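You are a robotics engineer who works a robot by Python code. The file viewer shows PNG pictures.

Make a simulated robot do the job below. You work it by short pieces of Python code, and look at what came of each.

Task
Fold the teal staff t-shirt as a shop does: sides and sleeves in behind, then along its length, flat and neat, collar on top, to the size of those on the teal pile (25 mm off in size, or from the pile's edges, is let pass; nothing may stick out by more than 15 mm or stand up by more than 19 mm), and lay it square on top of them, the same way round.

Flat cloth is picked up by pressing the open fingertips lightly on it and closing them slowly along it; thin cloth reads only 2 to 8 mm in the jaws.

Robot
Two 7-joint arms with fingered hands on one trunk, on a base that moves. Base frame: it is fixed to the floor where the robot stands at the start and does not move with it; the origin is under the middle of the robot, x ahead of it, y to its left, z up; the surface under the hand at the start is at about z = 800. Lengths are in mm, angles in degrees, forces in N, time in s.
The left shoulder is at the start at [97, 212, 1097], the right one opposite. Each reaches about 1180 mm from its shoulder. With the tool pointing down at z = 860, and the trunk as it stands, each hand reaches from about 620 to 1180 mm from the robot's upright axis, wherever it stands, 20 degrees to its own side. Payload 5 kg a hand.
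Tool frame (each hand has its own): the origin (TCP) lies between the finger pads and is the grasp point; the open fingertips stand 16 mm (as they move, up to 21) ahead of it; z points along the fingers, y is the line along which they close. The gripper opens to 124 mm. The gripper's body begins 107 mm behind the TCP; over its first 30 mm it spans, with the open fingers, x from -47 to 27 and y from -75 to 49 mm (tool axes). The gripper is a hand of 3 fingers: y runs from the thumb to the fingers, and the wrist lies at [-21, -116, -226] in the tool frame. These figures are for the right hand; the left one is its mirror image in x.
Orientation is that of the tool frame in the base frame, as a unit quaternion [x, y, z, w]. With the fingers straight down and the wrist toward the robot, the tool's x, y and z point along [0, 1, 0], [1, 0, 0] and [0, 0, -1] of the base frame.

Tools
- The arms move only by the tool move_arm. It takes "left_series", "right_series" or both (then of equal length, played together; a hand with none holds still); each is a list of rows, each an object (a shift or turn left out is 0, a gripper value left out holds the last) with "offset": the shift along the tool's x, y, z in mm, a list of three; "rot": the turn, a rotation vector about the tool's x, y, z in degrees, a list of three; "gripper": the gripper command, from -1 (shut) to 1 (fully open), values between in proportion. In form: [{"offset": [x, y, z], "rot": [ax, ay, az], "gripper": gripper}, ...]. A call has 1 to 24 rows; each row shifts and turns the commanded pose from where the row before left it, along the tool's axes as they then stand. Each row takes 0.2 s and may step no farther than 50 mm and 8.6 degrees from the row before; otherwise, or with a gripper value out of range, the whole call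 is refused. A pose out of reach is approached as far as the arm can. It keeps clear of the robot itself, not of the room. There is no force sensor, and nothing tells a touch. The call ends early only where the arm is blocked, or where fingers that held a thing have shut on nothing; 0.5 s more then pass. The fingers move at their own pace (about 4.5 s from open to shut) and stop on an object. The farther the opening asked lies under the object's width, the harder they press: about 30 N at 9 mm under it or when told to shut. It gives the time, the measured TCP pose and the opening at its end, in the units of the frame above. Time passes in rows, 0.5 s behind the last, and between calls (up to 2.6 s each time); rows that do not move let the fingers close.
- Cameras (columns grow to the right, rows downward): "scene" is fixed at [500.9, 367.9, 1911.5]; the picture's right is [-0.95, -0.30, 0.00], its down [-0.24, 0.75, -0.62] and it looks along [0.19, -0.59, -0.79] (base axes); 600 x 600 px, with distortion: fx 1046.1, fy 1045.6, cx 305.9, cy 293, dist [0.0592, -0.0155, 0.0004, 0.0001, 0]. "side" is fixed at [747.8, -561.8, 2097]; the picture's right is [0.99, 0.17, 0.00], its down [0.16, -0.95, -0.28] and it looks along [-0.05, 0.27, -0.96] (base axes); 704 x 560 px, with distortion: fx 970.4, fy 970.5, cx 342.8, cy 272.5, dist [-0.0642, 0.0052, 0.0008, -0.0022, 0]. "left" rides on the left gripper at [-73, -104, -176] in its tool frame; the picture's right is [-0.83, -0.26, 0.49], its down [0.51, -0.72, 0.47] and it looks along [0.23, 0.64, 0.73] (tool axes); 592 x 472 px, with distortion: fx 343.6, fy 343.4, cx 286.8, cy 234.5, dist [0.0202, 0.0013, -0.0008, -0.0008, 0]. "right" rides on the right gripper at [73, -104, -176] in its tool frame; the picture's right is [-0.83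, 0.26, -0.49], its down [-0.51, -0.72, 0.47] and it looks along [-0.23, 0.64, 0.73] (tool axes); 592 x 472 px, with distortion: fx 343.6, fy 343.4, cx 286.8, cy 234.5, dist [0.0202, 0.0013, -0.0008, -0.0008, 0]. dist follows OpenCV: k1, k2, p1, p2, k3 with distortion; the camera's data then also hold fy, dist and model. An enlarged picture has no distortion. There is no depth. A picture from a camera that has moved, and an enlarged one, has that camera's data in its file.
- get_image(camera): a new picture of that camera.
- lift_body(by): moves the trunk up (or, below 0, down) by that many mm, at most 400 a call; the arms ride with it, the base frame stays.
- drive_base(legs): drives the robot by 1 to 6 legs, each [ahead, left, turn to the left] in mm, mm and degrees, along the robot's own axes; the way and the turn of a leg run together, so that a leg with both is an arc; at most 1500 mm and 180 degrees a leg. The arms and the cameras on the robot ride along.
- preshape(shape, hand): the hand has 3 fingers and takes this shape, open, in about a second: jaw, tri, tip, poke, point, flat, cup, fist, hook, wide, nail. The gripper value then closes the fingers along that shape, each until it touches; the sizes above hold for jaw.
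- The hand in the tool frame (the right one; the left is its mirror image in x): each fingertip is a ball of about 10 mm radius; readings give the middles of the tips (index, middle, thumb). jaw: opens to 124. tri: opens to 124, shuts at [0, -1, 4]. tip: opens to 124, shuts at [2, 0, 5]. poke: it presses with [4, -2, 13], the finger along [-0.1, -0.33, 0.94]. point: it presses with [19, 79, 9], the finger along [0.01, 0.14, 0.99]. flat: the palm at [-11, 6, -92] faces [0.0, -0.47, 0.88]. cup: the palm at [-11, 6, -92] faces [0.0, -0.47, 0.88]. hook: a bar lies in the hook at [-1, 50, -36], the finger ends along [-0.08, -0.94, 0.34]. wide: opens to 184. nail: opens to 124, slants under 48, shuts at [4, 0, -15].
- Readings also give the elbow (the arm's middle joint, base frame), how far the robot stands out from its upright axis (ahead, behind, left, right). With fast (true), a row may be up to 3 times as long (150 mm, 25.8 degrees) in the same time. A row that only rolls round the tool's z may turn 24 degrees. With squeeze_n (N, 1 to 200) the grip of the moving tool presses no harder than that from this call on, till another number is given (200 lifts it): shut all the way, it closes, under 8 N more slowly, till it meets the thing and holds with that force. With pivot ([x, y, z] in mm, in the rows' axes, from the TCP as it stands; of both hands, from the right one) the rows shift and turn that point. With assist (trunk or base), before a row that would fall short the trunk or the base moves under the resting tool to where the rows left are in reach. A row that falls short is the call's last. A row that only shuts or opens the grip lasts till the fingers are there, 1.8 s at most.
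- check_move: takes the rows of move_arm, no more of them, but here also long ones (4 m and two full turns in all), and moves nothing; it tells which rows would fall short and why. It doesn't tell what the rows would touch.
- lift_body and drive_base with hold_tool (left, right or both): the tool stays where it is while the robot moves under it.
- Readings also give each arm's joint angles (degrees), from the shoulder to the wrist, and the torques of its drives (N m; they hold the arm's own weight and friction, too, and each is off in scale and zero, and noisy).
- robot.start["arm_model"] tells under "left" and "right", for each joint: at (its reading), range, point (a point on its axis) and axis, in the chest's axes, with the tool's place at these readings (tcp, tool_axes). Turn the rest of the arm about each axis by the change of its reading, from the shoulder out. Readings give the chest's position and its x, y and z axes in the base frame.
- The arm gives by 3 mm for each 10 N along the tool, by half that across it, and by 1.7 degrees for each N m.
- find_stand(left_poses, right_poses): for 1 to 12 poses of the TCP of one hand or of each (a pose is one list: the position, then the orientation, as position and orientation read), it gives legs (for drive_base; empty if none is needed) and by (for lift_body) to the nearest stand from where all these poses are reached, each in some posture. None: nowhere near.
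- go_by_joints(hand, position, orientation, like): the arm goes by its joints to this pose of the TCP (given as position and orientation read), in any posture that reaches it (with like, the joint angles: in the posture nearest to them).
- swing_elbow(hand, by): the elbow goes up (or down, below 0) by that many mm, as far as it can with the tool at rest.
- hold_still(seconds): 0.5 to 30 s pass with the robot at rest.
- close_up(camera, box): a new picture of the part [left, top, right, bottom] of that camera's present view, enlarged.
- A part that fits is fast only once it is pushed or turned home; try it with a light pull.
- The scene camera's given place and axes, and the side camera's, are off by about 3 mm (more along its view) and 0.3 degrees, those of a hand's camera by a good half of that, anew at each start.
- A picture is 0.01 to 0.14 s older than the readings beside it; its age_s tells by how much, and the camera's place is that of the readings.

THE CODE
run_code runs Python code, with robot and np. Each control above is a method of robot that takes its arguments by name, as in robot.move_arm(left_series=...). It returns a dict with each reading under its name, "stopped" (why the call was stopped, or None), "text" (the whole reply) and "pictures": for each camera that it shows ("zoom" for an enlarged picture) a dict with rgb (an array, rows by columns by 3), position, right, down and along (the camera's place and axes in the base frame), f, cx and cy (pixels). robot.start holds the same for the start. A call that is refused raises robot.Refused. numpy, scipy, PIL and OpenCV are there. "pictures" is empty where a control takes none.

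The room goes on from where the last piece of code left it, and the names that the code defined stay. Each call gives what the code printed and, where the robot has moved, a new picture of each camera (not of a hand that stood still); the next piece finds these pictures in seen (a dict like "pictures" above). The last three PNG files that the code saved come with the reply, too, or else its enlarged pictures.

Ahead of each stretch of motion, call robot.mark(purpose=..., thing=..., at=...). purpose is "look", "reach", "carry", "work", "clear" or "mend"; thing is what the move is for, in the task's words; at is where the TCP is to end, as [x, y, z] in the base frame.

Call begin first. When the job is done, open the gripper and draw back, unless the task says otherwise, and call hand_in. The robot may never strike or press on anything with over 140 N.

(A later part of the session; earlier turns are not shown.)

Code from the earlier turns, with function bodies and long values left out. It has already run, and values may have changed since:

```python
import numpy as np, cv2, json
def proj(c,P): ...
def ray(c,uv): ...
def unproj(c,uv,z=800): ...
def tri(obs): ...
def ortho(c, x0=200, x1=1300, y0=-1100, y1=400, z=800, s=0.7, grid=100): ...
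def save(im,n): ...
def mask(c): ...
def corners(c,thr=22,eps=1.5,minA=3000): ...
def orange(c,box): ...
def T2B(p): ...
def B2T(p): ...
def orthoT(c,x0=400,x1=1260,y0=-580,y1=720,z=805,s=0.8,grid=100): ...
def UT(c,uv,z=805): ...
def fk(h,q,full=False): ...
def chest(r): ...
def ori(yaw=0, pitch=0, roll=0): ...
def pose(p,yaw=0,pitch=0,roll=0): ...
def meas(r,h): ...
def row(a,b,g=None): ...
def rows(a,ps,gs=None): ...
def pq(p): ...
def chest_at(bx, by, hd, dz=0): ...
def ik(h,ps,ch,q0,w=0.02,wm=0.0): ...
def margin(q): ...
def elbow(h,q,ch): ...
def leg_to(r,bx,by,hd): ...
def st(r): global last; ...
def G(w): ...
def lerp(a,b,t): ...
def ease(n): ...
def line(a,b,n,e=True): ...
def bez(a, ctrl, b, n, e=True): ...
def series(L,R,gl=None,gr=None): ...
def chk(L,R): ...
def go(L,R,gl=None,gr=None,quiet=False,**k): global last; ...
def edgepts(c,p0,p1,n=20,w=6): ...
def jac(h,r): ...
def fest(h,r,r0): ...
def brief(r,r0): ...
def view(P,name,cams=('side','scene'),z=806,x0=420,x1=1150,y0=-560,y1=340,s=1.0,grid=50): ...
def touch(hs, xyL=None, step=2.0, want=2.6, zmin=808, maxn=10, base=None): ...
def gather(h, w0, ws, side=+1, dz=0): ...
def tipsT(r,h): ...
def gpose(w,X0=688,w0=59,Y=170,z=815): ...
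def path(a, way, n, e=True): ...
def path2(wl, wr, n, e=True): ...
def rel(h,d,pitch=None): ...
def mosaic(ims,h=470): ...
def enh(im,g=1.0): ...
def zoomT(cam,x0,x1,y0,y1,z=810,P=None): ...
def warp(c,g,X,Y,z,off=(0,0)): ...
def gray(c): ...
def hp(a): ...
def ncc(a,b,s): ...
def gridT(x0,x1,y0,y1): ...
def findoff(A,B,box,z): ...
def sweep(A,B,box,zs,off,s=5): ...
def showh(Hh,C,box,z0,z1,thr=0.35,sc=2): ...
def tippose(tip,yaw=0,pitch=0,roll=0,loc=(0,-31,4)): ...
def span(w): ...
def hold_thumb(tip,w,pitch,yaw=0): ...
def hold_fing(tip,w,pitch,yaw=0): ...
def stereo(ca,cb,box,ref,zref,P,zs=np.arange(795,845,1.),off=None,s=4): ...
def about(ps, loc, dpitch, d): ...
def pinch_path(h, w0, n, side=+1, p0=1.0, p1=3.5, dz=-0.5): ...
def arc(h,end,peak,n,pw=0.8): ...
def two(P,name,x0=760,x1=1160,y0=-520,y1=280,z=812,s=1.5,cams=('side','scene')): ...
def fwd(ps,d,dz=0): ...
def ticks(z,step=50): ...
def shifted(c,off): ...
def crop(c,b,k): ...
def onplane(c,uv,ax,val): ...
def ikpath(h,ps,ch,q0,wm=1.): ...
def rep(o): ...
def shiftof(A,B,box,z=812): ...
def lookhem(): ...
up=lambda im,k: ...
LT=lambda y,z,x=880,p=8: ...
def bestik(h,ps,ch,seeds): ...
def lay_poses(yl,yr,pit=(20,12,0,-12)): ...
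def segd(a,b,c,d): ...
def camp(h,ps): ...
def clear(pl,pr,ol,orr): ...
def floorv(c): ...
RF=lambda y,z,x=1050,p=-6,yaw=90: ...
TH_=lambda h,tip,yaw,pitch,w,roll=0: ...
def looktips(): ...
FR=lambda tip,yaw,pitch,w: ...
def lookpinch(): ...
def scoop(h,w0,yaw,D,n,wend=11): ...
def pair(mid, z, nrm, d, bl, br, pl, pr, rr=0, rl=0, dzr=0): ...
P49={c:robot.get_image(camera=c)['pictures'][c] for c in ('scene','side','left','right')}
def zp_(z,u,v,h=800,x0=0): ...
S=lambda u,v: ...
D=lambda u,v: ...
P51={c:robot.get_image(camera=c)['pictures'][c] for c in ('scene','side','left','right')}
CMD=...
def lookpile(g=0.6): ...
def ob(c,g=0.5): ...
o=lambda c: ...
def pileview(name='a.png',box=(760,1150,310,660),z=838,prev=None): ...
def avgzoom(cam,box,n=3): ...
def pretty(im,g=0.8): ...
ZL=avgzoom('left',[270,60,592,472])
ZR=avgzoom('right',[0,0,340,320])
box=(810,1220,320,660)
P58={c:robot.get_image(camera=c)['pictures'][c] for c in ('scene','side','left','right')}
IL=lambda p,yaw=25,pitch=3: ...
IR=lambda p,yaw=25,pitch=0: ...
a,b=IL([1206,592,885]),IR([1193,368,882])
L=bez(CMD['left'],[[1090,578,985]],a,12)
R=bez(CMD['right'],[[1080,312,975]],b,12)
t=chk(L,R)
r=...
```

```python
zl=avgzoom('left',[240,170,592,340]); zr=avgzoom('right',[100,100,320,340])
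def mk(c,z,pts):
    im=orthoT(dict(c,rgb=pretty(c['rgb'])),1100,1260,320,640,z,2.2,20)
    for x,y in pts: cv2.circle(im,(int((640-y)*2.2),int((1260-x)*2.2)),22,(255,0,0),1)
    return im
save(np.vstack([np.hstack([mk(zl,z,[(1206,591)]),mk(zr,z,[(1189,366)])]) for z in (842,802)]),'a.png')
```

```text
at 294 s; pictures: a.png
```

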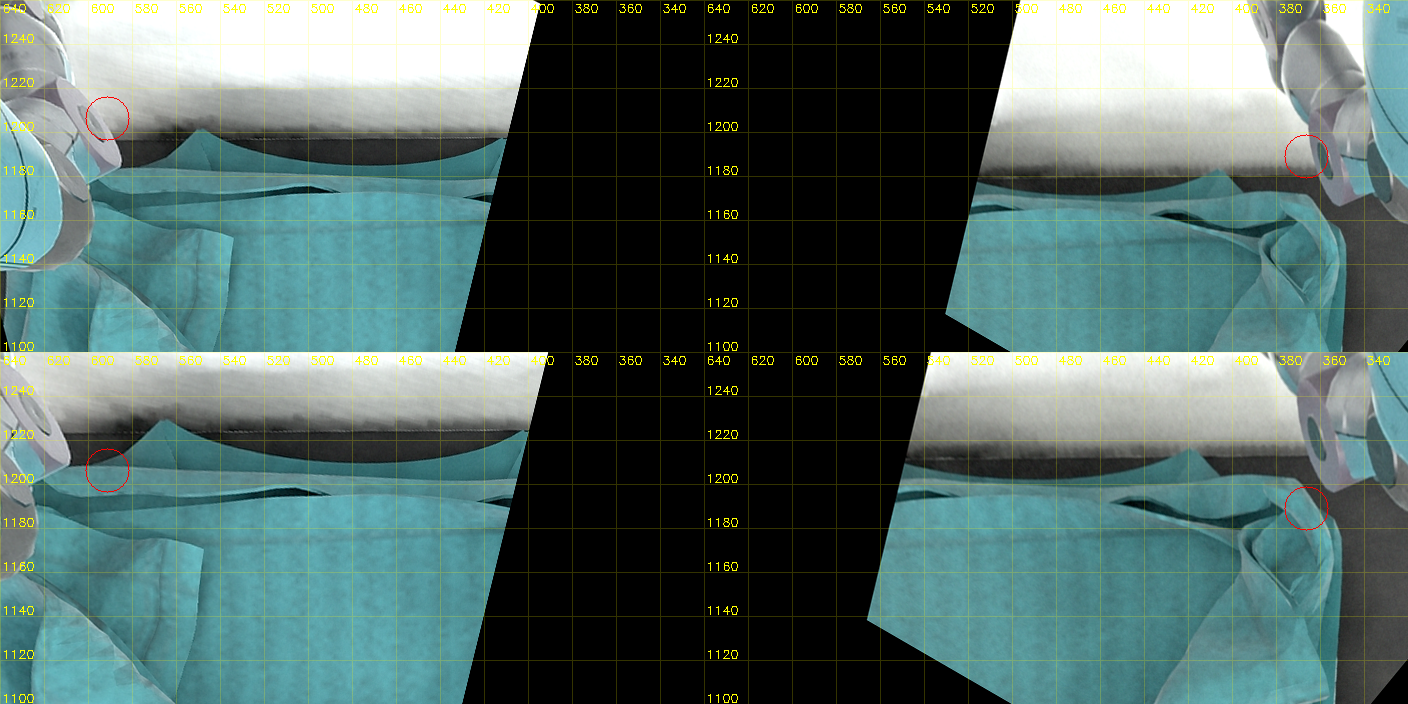

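```python
IR=lambda p,yaw=25,pitch=0: tippose(p,yaw,pitch,0,(19.2,76.9,0.5))
r0=last
r=go(line(CMD['left'],IL([1204,592,848]),4),line(CMD['right'],IR([1189,376,844]),4))
print({h:np.round(fest(h,last,r0),1) for h in CMD})
if max(meas(last,h)[0][2]-CMD[h][0][2] for h in CMD)<2:
    r=go(line(CMD['left'],IL([1204,592,837]),2),line(CMD['right'],IR([1189,376,832]),2))
    print({h:np.round(fest(h,last,r0),1) for h in CMD})
print(tipsT(last,'left'),tipsT(last,'right'))
```

```text
t 296.1 stopped None base [183.0, -108.0] 18.8 chest z 1105.2
  left [1124.8, 576.1, 843.0] ypr [25.0, -3.0, -0.0] w 0.0 q [125.0, 27.0, -94.0, 38.0, 78.0, -49.0, 22.0]
     tips [[-19.4, 78.6, 0.3], [14.6, -8.8, -69.0], [-23.0, 37.7, -32.1]] tq [51.15, 0.3, 14.26, -4.07, 0.2, 1.9, -0.51]
  right [1128.1, 326.2, 844.1] ypr [25.1, 0.3, 0.0] w 118.9 q [122.0, 4.0, -86.0, 48.0, 60.0, -63.0, 44.0]
     tips [[19.2, 76.9, 0.5], [-13.6, -8.7, -69.6], [23.4, 37.7, -32.4]] tq [61.96, -0.73, 9.42, 2.61, -1.03, 0.71, 0.43]
  lag {'left': [0.1, -0.3, -1.2], 'right': [0.6, 0.1, -0.4]}
{'left': array([ 2.5,  0.9, -1.8]), 'right': array([0.2, 0. , 0.4])}
t 297.3 stopped None base [183.0, -108.0] 18.8 chest z 1105.5
  left [1125.2, 576.5, 835.3] ypr [25.0, -3.7, -0.2] w 0.0 q [124.0, 27.0, -94.0, 38.0, 78.0, -48.0, 23.0]
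     tips [[-19.3, 80.3, -0.8], [14.6, -8.8, -69.0], [-23.0, 37.7, -32.1]] tq [44.89, 0.21, 11.81, -3.41, 0.42, 1.17, -0.54]
  right [1127.7, 326.4, 835.5] ypr [25.0, -0.4, 0.2] w 118.9 q [122.0, 4.0, -87.0, 49.0, 60.0, -61.0, 45.0]
     tips [[18.9, 78.1, -1.2], [-13.6, -8.7, -69.6], [23.4, 37.7, -32.4]] tq [55.83, -0.72, 7.49, 2.37, -0.34, 0.45, 0.29]
  lag {'left': [0.5, 0.1, 2.1], 'right': [0.3, 0.3, 3.0]}
{'left': array([2.5, 1.3, 4.4]), 'right': array([-0. , -1.1,  7. ])}
[[1205.9  592.8  841.4]
 [1106.9  584.3  903.5]
 [1167.   570.7  869.8]] [[1190.5  376.5  837.3]
 [1125.2  309.9  905. ]
 [1151.8  363.3  868.3]]
at 298 s; pictures: scene, right, left, side
```

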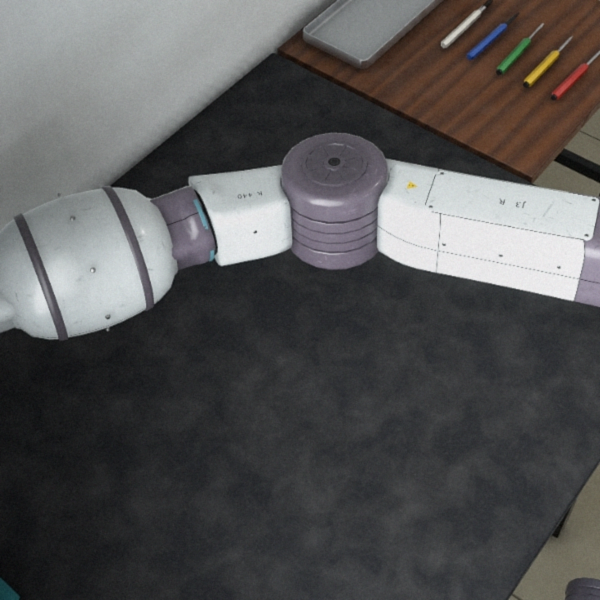

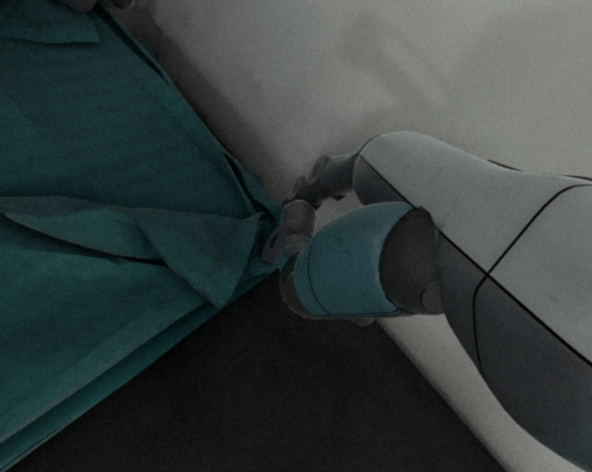

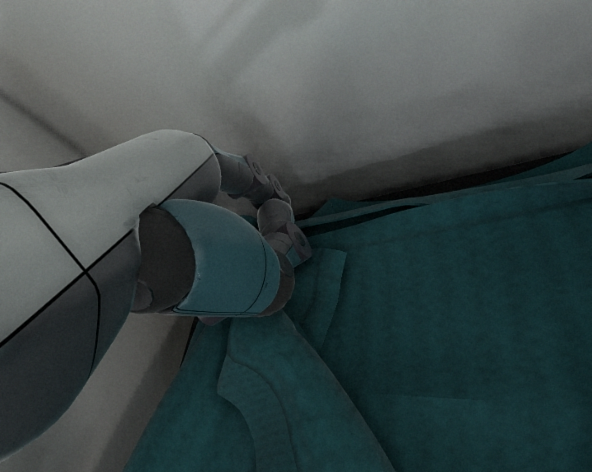

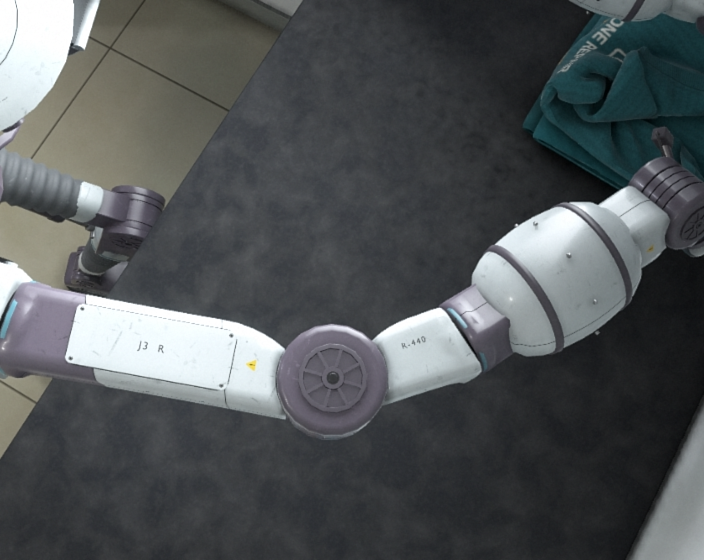

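```python
Z60=robot.close_up(camera='side',box=[470,0,704,250])['pictures']['zoom']
L=line(CMD['left'],rel('left',[-38,5,1]),7); R=line(CMD['right'],rel('right',[-28,5,2]),7)
r=go(L,R)
print({h:np.round(fest(h,last,r0),1) for h in CMD},tipsT(last,'left'),tipsT(last,'right'))
Z61=pileview(prev=Z60)
```

```text
t 302.5 stopped None base [183.0, -108.0] 18.8 chest z 1106.3
  left [1087.4, 581.0, 833.8] ypr [24.9, -3.0, -0.0] w 0.0 q [125.0, 34.0, -96.0, 50.0, 76.0, -49.0, 29.0]
     tips [[-18.7, 76.9, 0.7], [14.6, -8.8, -69.0], [-23.0, 37.7, -32.1]] tq [46.68, 1.11, 16.92, -6.18, 0.18, 1.93, -0.53]
  right [1100.4, 330.8, 833.7] ypr [25.0, 0.2, 0.0] w 118.9 q [122.0, 6.0, -88.0, 55.0, 59.0, -64.0, 49.0]
     tips [[18.4, 75.1, 0.4], [-13.6, -8.7, -69.6], [23.4, 37.7, -32.4]] tq [59.81, -2.21, 8.73, 2.02, -0.78, 0.77, 0.16]
  lag {'left': [0.7, -0.4, -0.4], 'right': [0.9, -0.3, -0.8]}
{'left': array([-0.1, -1.3,  1.8]), 'right': array([-0.3, -1.3,  3.1])} [[1164.9  596.4  837.1]
 [1069.9  589.1  902.2]
 [1129.7  575.3  867.8]] [[1160.7  379.2  833.1]
 [1098.4  314.9  903.3]
 [1124.7  368.   866. ]]
at 303 s; pictures: scene, right, left, side, a.png
```

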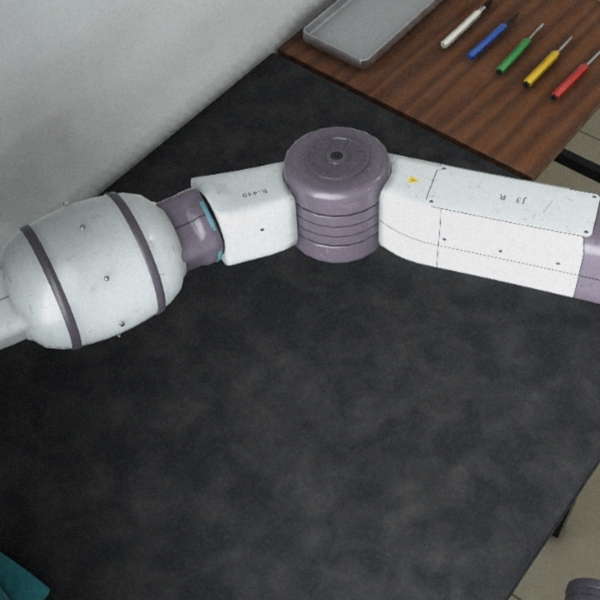

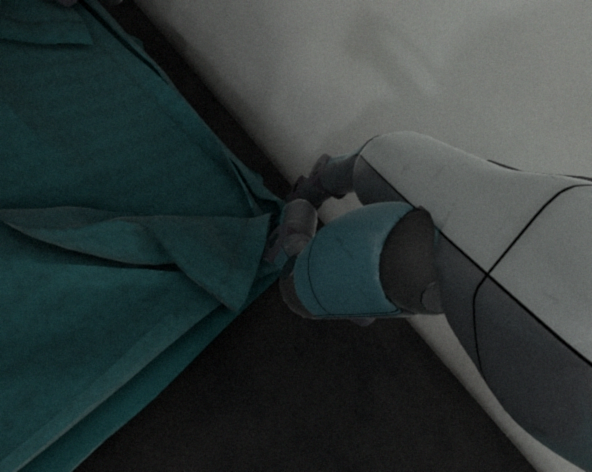

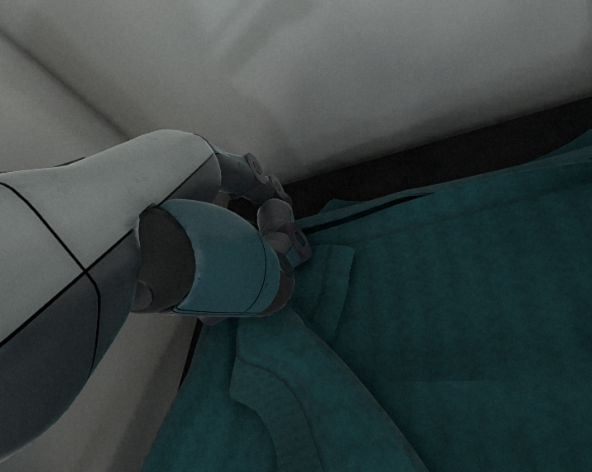

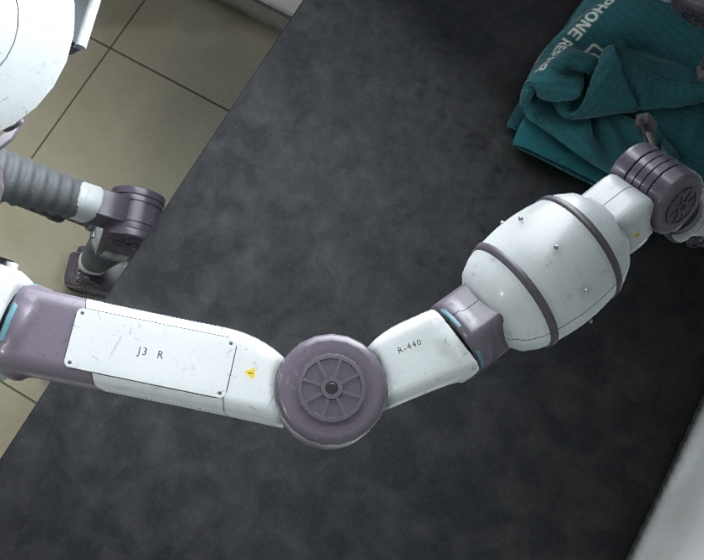

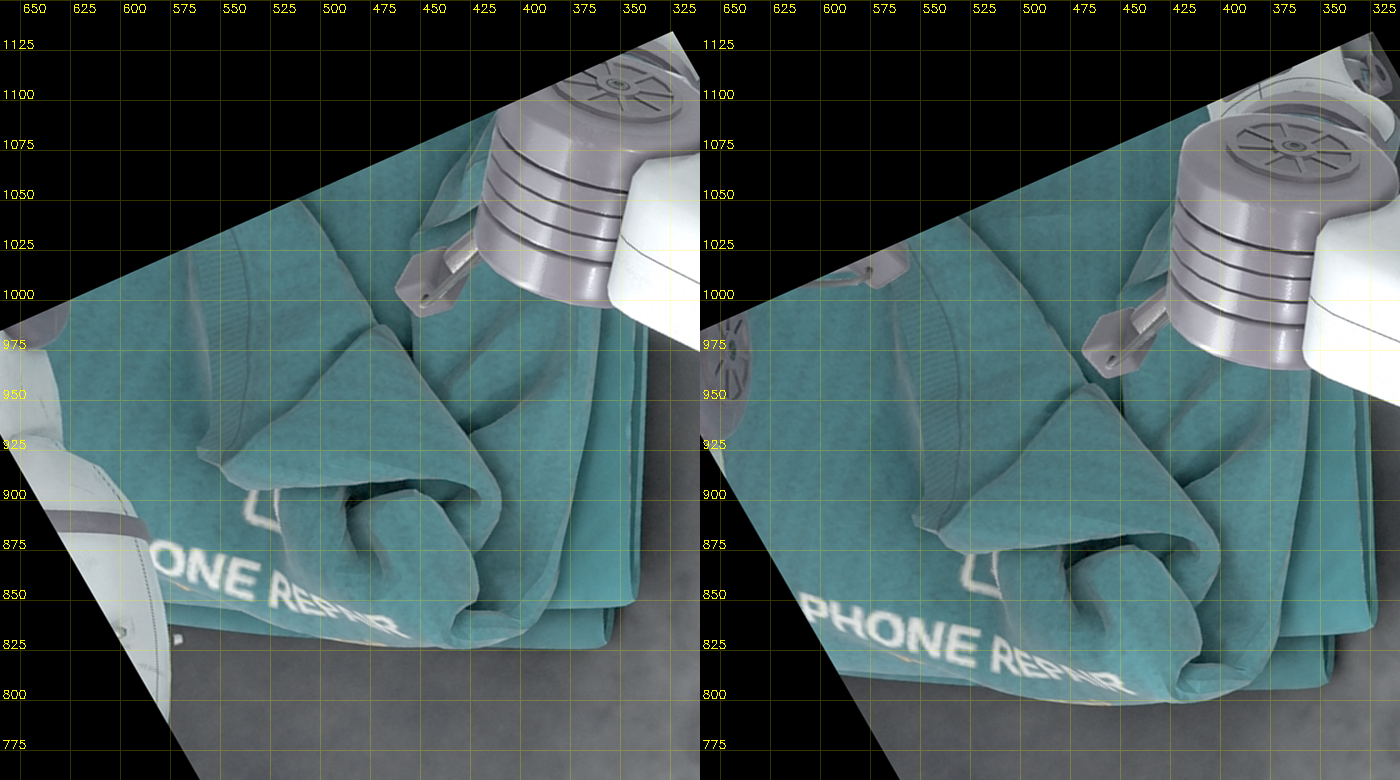

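```python
L=line(CMD['left'],rel('left',[-32,16,0]),7); R=line(CMD['right'],rel('right',[-40,16,0]),7)
r=go(L,R)
print({h:np.round(fest(h,last,r0),1) for h in CMD},tipsT(last,'left'),tipsT(last,'right'))
Z62=pileview(prev=P49['side'])
P62={c:robot.get_image(camera=c)['pictures'][c] for c in ('scene','side','left','right')}
def ob2(c): return orthoT(dict(c,rgb=pretty(c['rgb'])),950,1200,320,670,840,2,25)
save(np.hstack([ob2(P51['left']),ob2(avgzoom('left',[130,100,592,472]))]),'b.png')
```

```text
t 305.6 stopped None base [183.0, -108.0] 18.8 chest z 1106.4
  left [1055.4, 596.5, 834.4] ypr [24.9, -3.0, -0.0] w 118.9 q [126.0, 39.0, -96.0, 57.0, 74.0, -49.0, 31.0]
     tips [[-18.8, 78.2, -0.3], [14.6, -8.8, -69.0], [-23.0, 37.7, -32.1]] tq [44.34, 0.38, 17.9, -4.87, 0.06, 2.07, -0.49]
  right [1061.1, 346.8, 834.3] ypr [24.8, -0.0, 0.2] w 118.9 q [122.0, 6.0, -88.0, 61.0, 56.0, -66.0, 55.0]
     tips [[19.8, 76.5, 0.3], [-13.6, -8.7, -69.6], [23.4, 37.7, -32.4]] tq [56.41, -3.65, 10.71, 2.92, -0.46, 0.75, 0.21]
  lag {'left': [0.8, -0.9, 0.2], 'right': [1.7, -0.3, -0.2]}
{'left': array([-1.6, -0.8,  3.6]), 'right': array([ 0.9, -2.3,  5.1])} [[1134.2  612.4  838.8]
 [1038.   604.6  902.8]
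 [1097.7  590.8  868.4]] [[1122.2  396.9  834.1]
 [1059.   330.7  903.9]
 [1085.5  383.8  866.8]]
at 306 s; pictures: scene, right, left, side, a.png, b.png
```

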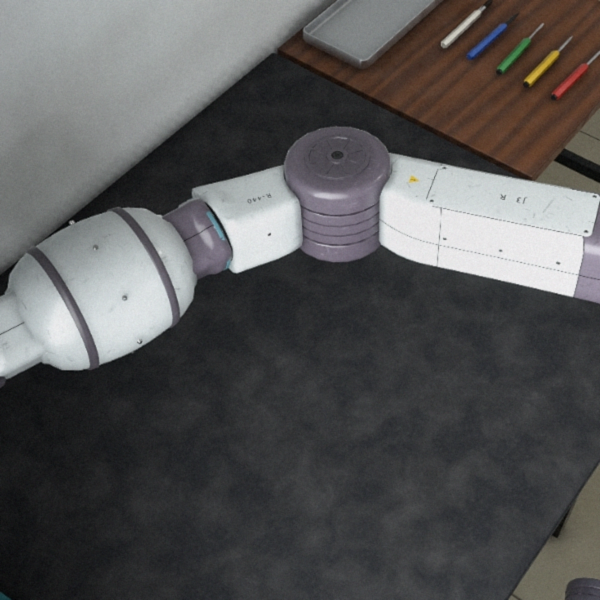

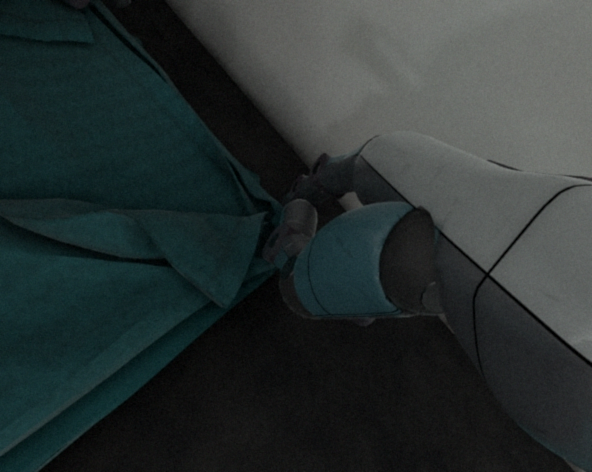

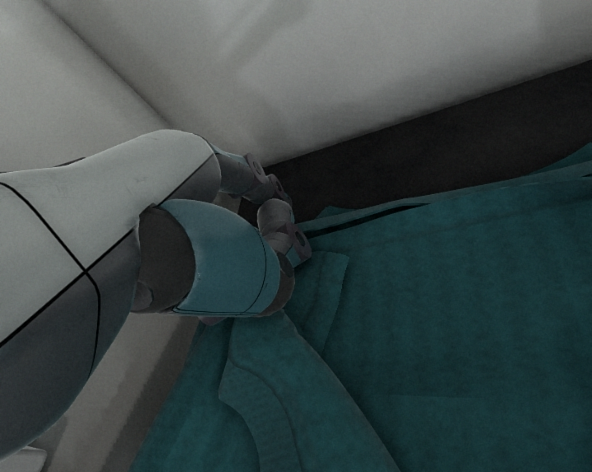

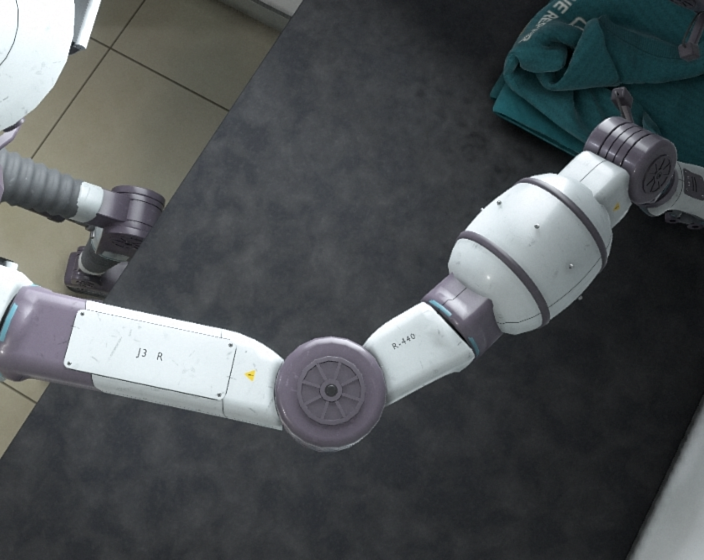

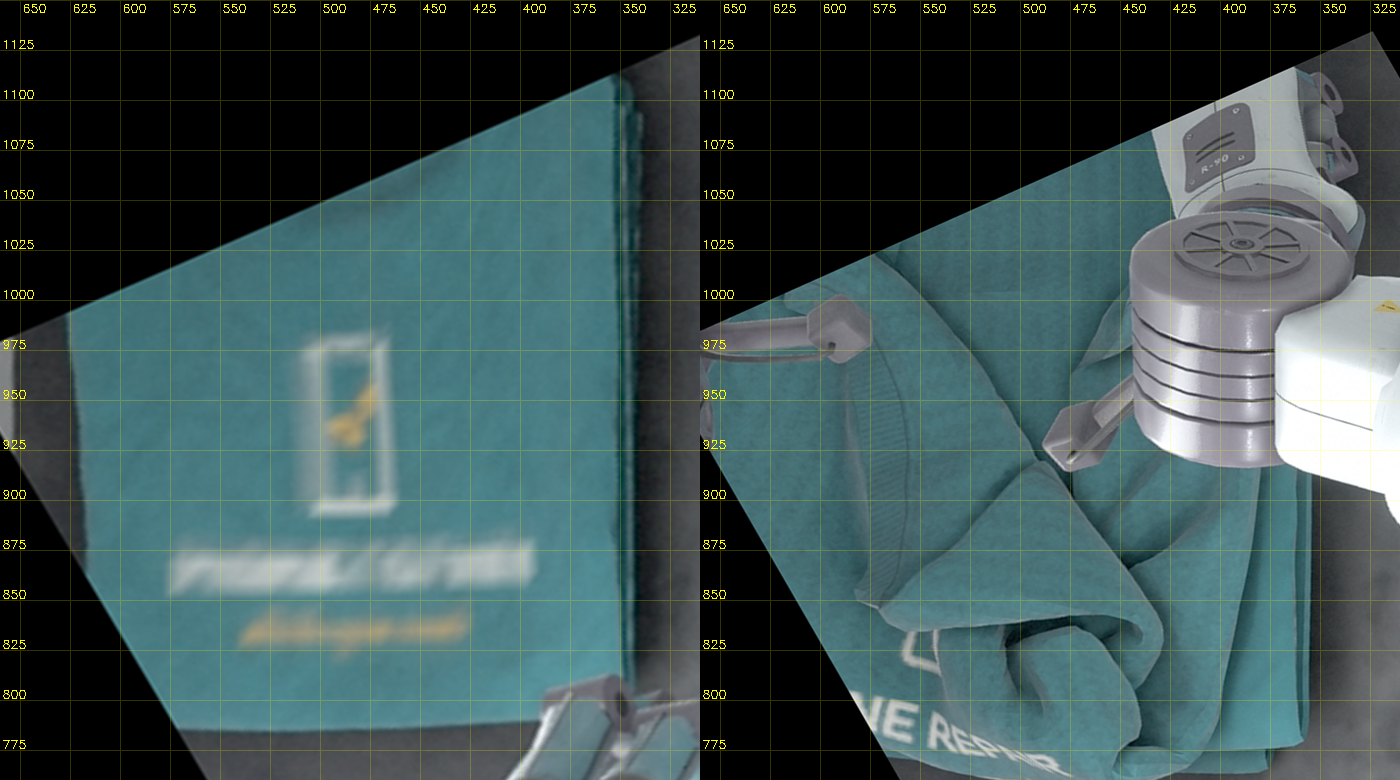

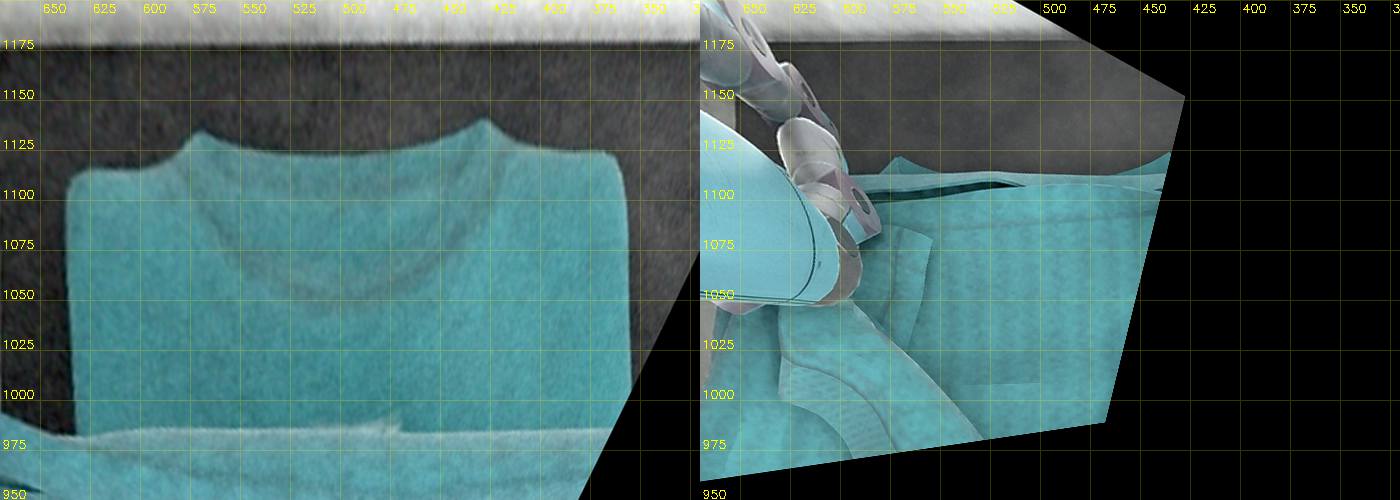

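```python
L=bez(CMD['left'],[T for T in [B2T(CMD['left'][0])+np.array([12,0,70])]],IL([1060,590,945]),8)
R=bez(CMD['right'],[B2T(CMD['right'][0])+np.array([12,0,70])],IR([1030,345,940]),8)
t=chk(L,R)
if 'every row' in t:
    robot.mark(purpose='mend',thing='teal staff t-shirt: creased flap at the hem',at=R[-1][0].tolist())
    r=go(L,R); print(np.round(B2T(r['left_elbow'])))
ZL=avgzoom('left',[240,100,592,472]); ZR=avgzoom('right',[0,20,330,400]); ZS=robot.close_up(camera='side',box=[470,0,704,250])['pictures']['zoom']
save(mosaic([pretty(ZL['rgb']),pretty(ZR['rgb'])],700),'a.png')
box=(740,1150,330,690)
save(np.hstack([orthoT(dict(Z,rgb=pretty(Z['rgb'])),*box,852,2,25) for Z in (ZL,ZR)]),'b.png')
print(np.round(B2T(np.array(ZL['position']))),np.round(B2T(np.array(ZR['position']))))
```

```text
every row is in reach
left fingertips at the last pose, as now bent (base frame): [[1198.0, 188.0, 946.0], [1105.0, 213.0, 1010.0], [1157.0, 180.0, 975.0]]
right fingertips at the last pose, as now bent (base frame): [[1086.0, -32.0, 940.0], [1003.0, -73.0, 1009.0], [1046.0, -32.0, 973.0]]
t 308.2 stopped None base [183.0, -108.0] 18.8 chest z 1108.8
  left [981.5, 573.9, 941.6] ypr [24.9, -3.1, -0.1] w 118.9 q [134.0, 50.0, -96.0, 76.0, 72.0, -58.0, 38.0]
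     tips [[-18.8, 78.2, -0.3], [14.6, -8.8, -69.0], [-23.0, 37.7, -32.1]] tq [40.71, -2.83, 20.82, -5.14, -0.26, 1.76, -0.52]
  right [968.7, 294.9, 941.0] ypr [25.0, 0.0, -0.2] w 118.9 q [128.0, 15.0, -85.0, 84.0, 59.0, -79.0, 65.0]
     tips [[19.8, 76.5, 0.3], [-13.6, -8.7, -69.6], [23.4, 37.7, -32.4]] tq [54.55, -1.33, 12.61, 0.14, -1.37, 0.37, 0.35]
  lag {'left': [0.9, -0.5, 0.4], 'right': [0.3, -0.2, 0.5]}
[ 415.  555. 1143.]
[ 908.  460. 1113.] [ 844.  316. 1118.]
at 308 s; pictures: scene, right, left, side, a.png, b.png
```

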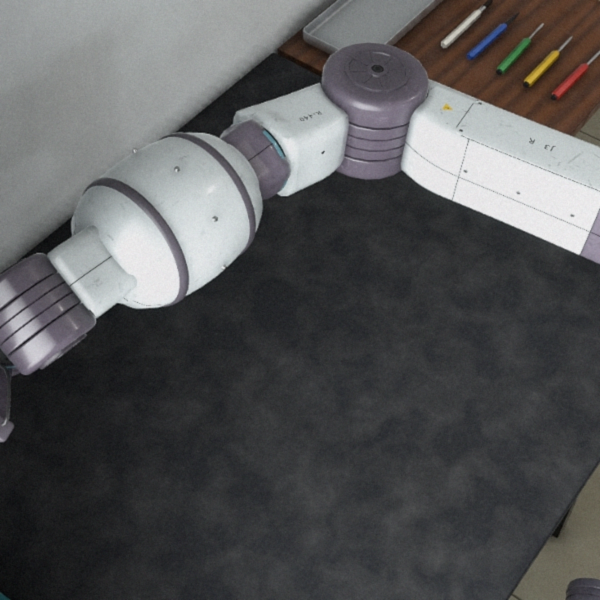

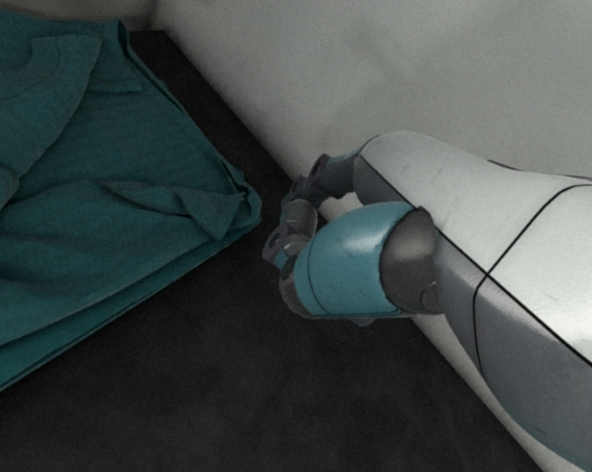

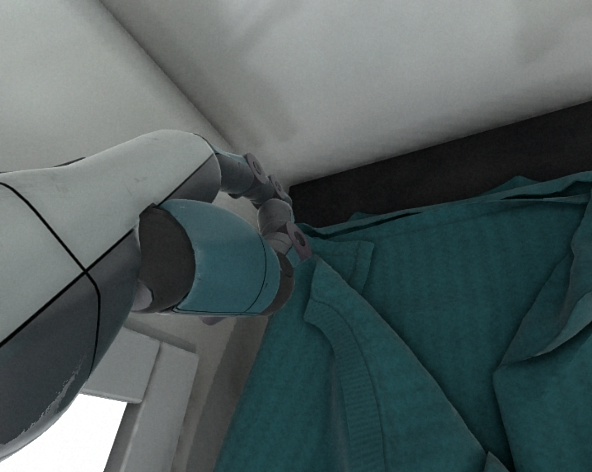

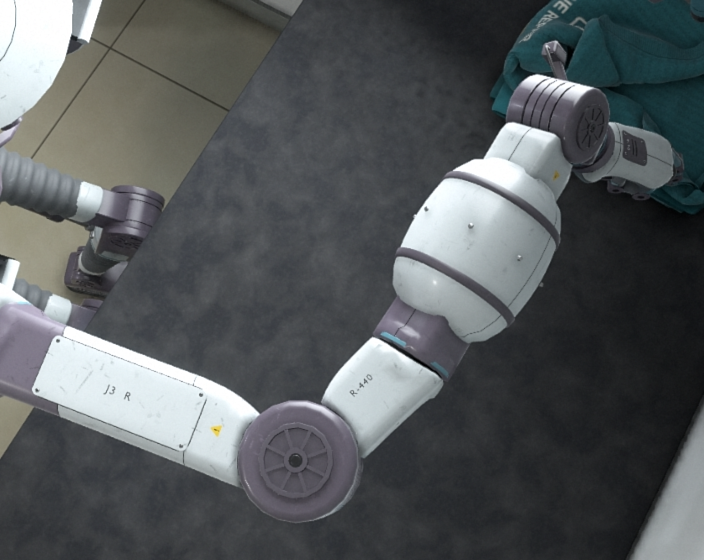

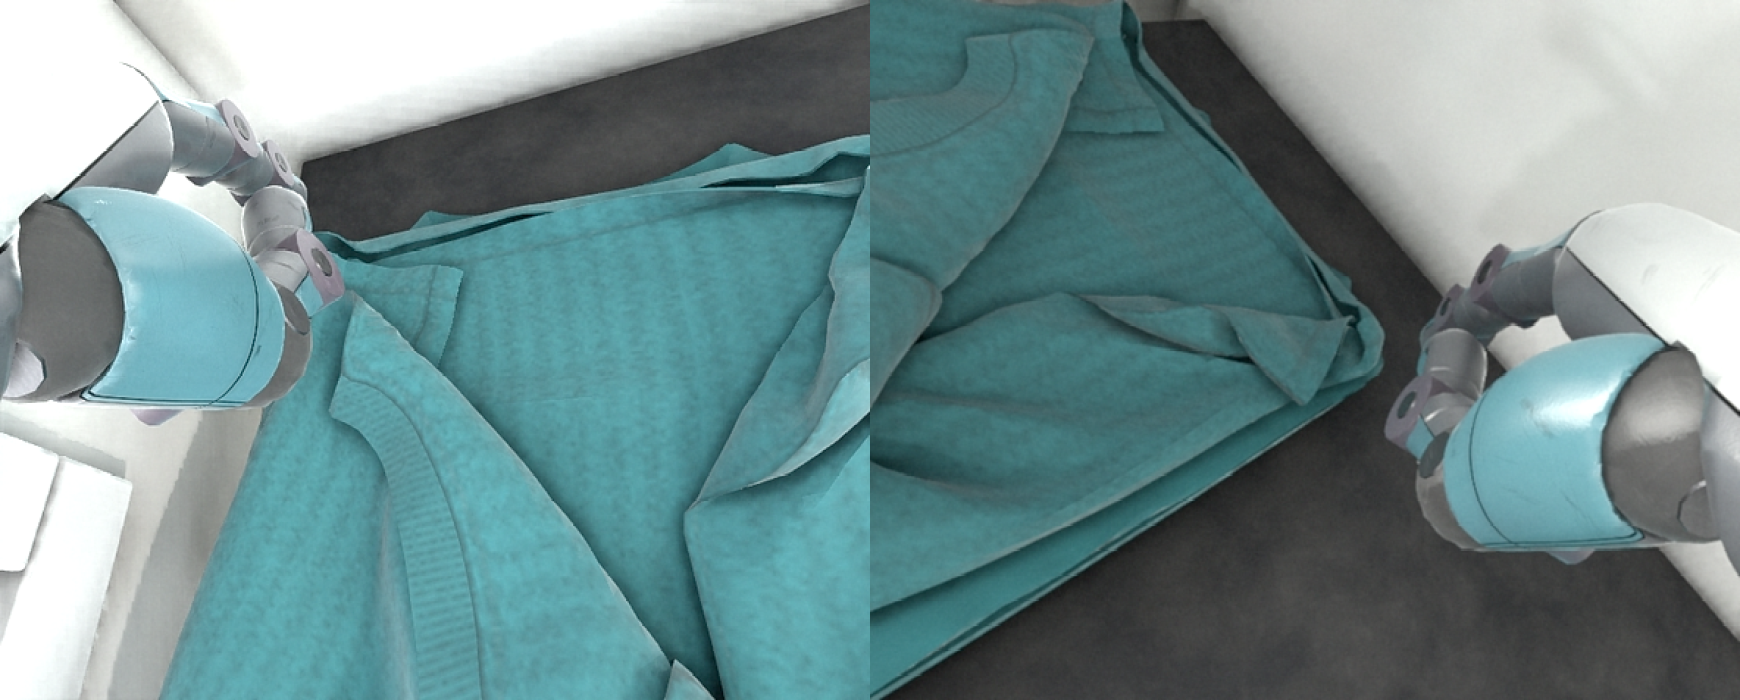

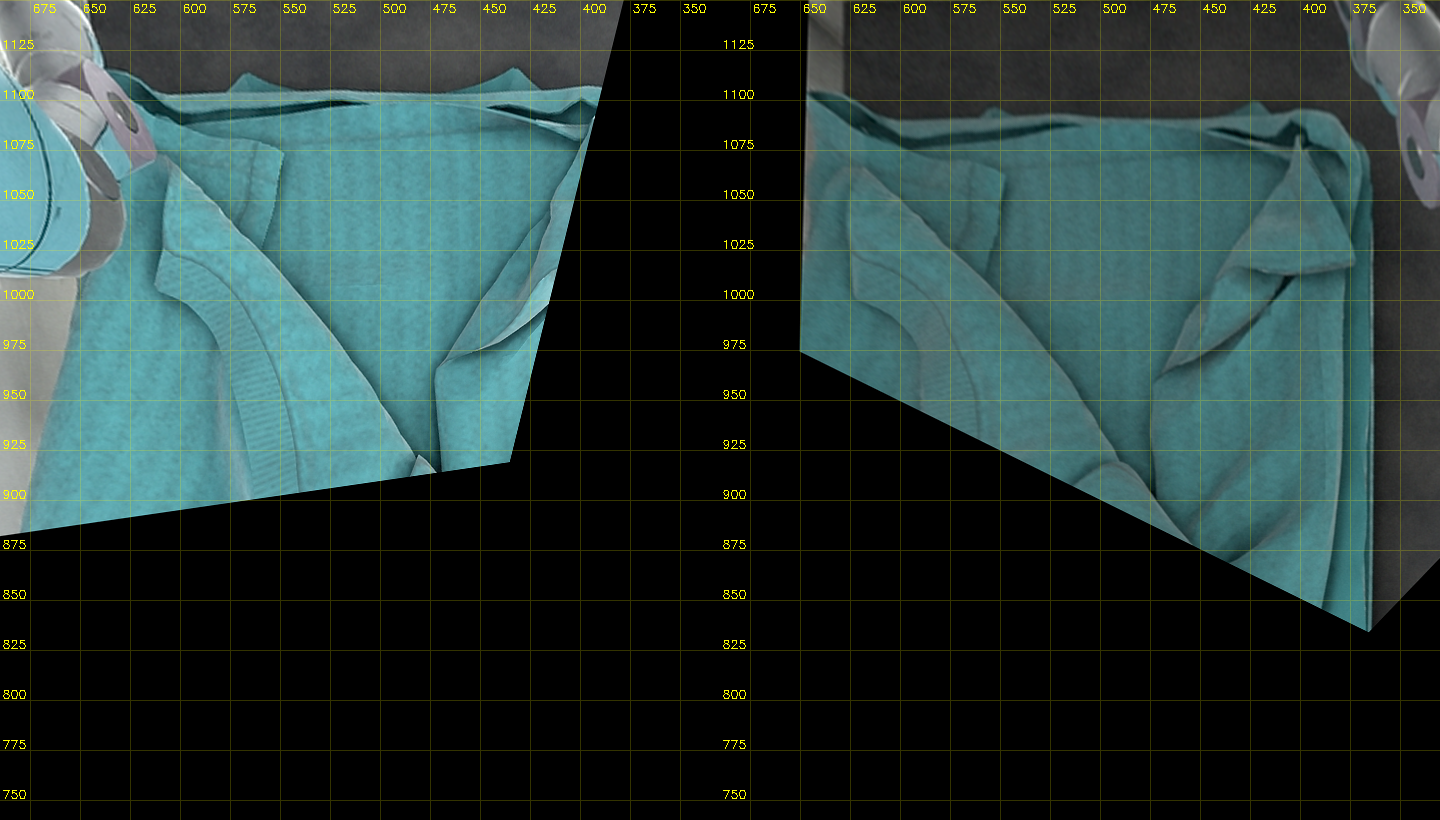

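```python
pts=[(1018,356,932,29),(1000,376,912,36),(987,392,888,43),(984,398,869,48),(989,402,861,50),(1000,410,860,50),(1012,419,860,50),(1024,429,859,50),(1036,439,858,50),(1048,449,857,50),(1060,458,857,50),(1072,467,857,50),(1083,475,859,50),(1092,482,868,50),(1095,484,885,50),(1092,482,900,50)]
R=[IR(p[:3],p[3],0) for p in pts]
t=chk(None,R)
if 'every row' in t:
    r=go(None,R)
def lookboth(box=(740,1150,330,690),z=852):
    ZL=avgzoom('left',[200,60,592,472]); ZR=avgzoom('right',[0,0,390,420])
    save(mosaic([pretty(ZL['rgb']),pretty(ZR['rgb'])],700),'a.png')
    ZS=robot.close_up(camera='side',box=[470,0,704,250])['pictures']['zoom']
    save(np.hstack([orthoT(dict(Z,rgb=pretty(Z['rgb'])),*box,z,1.6,25) for Z in (ZL,ZR,ZS)]),'b.png')
    print(np.round(B2T(np.array(ZL['position']))),np.round(B2T(np.array(ZR['position']))))
    return ZL,ZR,ZS
V63=lookboth()
```

```text
every row is in reach
right fingertips at the last pose, as now bent (base frame): [[1192.0, 75.0, 900.0], [1134.0, 3.0, 969.0], [1155.0, 58.0, 933.0]]
t 311.8 stopped None base [183.0, -108.0] 18.8 chest z 1107.2
  left [981.4, 573.8, 941.5] ypr [24.9, -2.9, -0.1] w 118.9 q [134.0, 50.0, -96.0, 76.0, 72.0, -59.0, 38.0]
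     tips [[-18.8, 78.2, -0.3], [14.6, -8.8, -69.0], [-23.0, 37.7, -32.1]] tq [40.5, -2.2, 20.18, -4.19, -0.2, 1.76, -0.59]
  right [1057.8, 410.9, 900.5] ypr [49.9, 0.0, 0.3] w 118.9 q [124.0, -1.0, -82.0, 45.0, 73.0, -60.0, 18.0]
     tips [[19.8, 76.5, 0.3], [-13.6, -8.7, -69.6], [23.4, 37.7, -32.4]] tq [60.67, -1.53, 8.33, 3.68, -0.37, 0.89, 0.3]
  lag {'left': [0.8, -0.6, 0.3], 'right': [0.5, 0.2, 0.0]}
[ 909.  460. 1113.] [ 936.  377. 1078.]
at 312 s; pictures: scene, right, side, a.png, b.png
```

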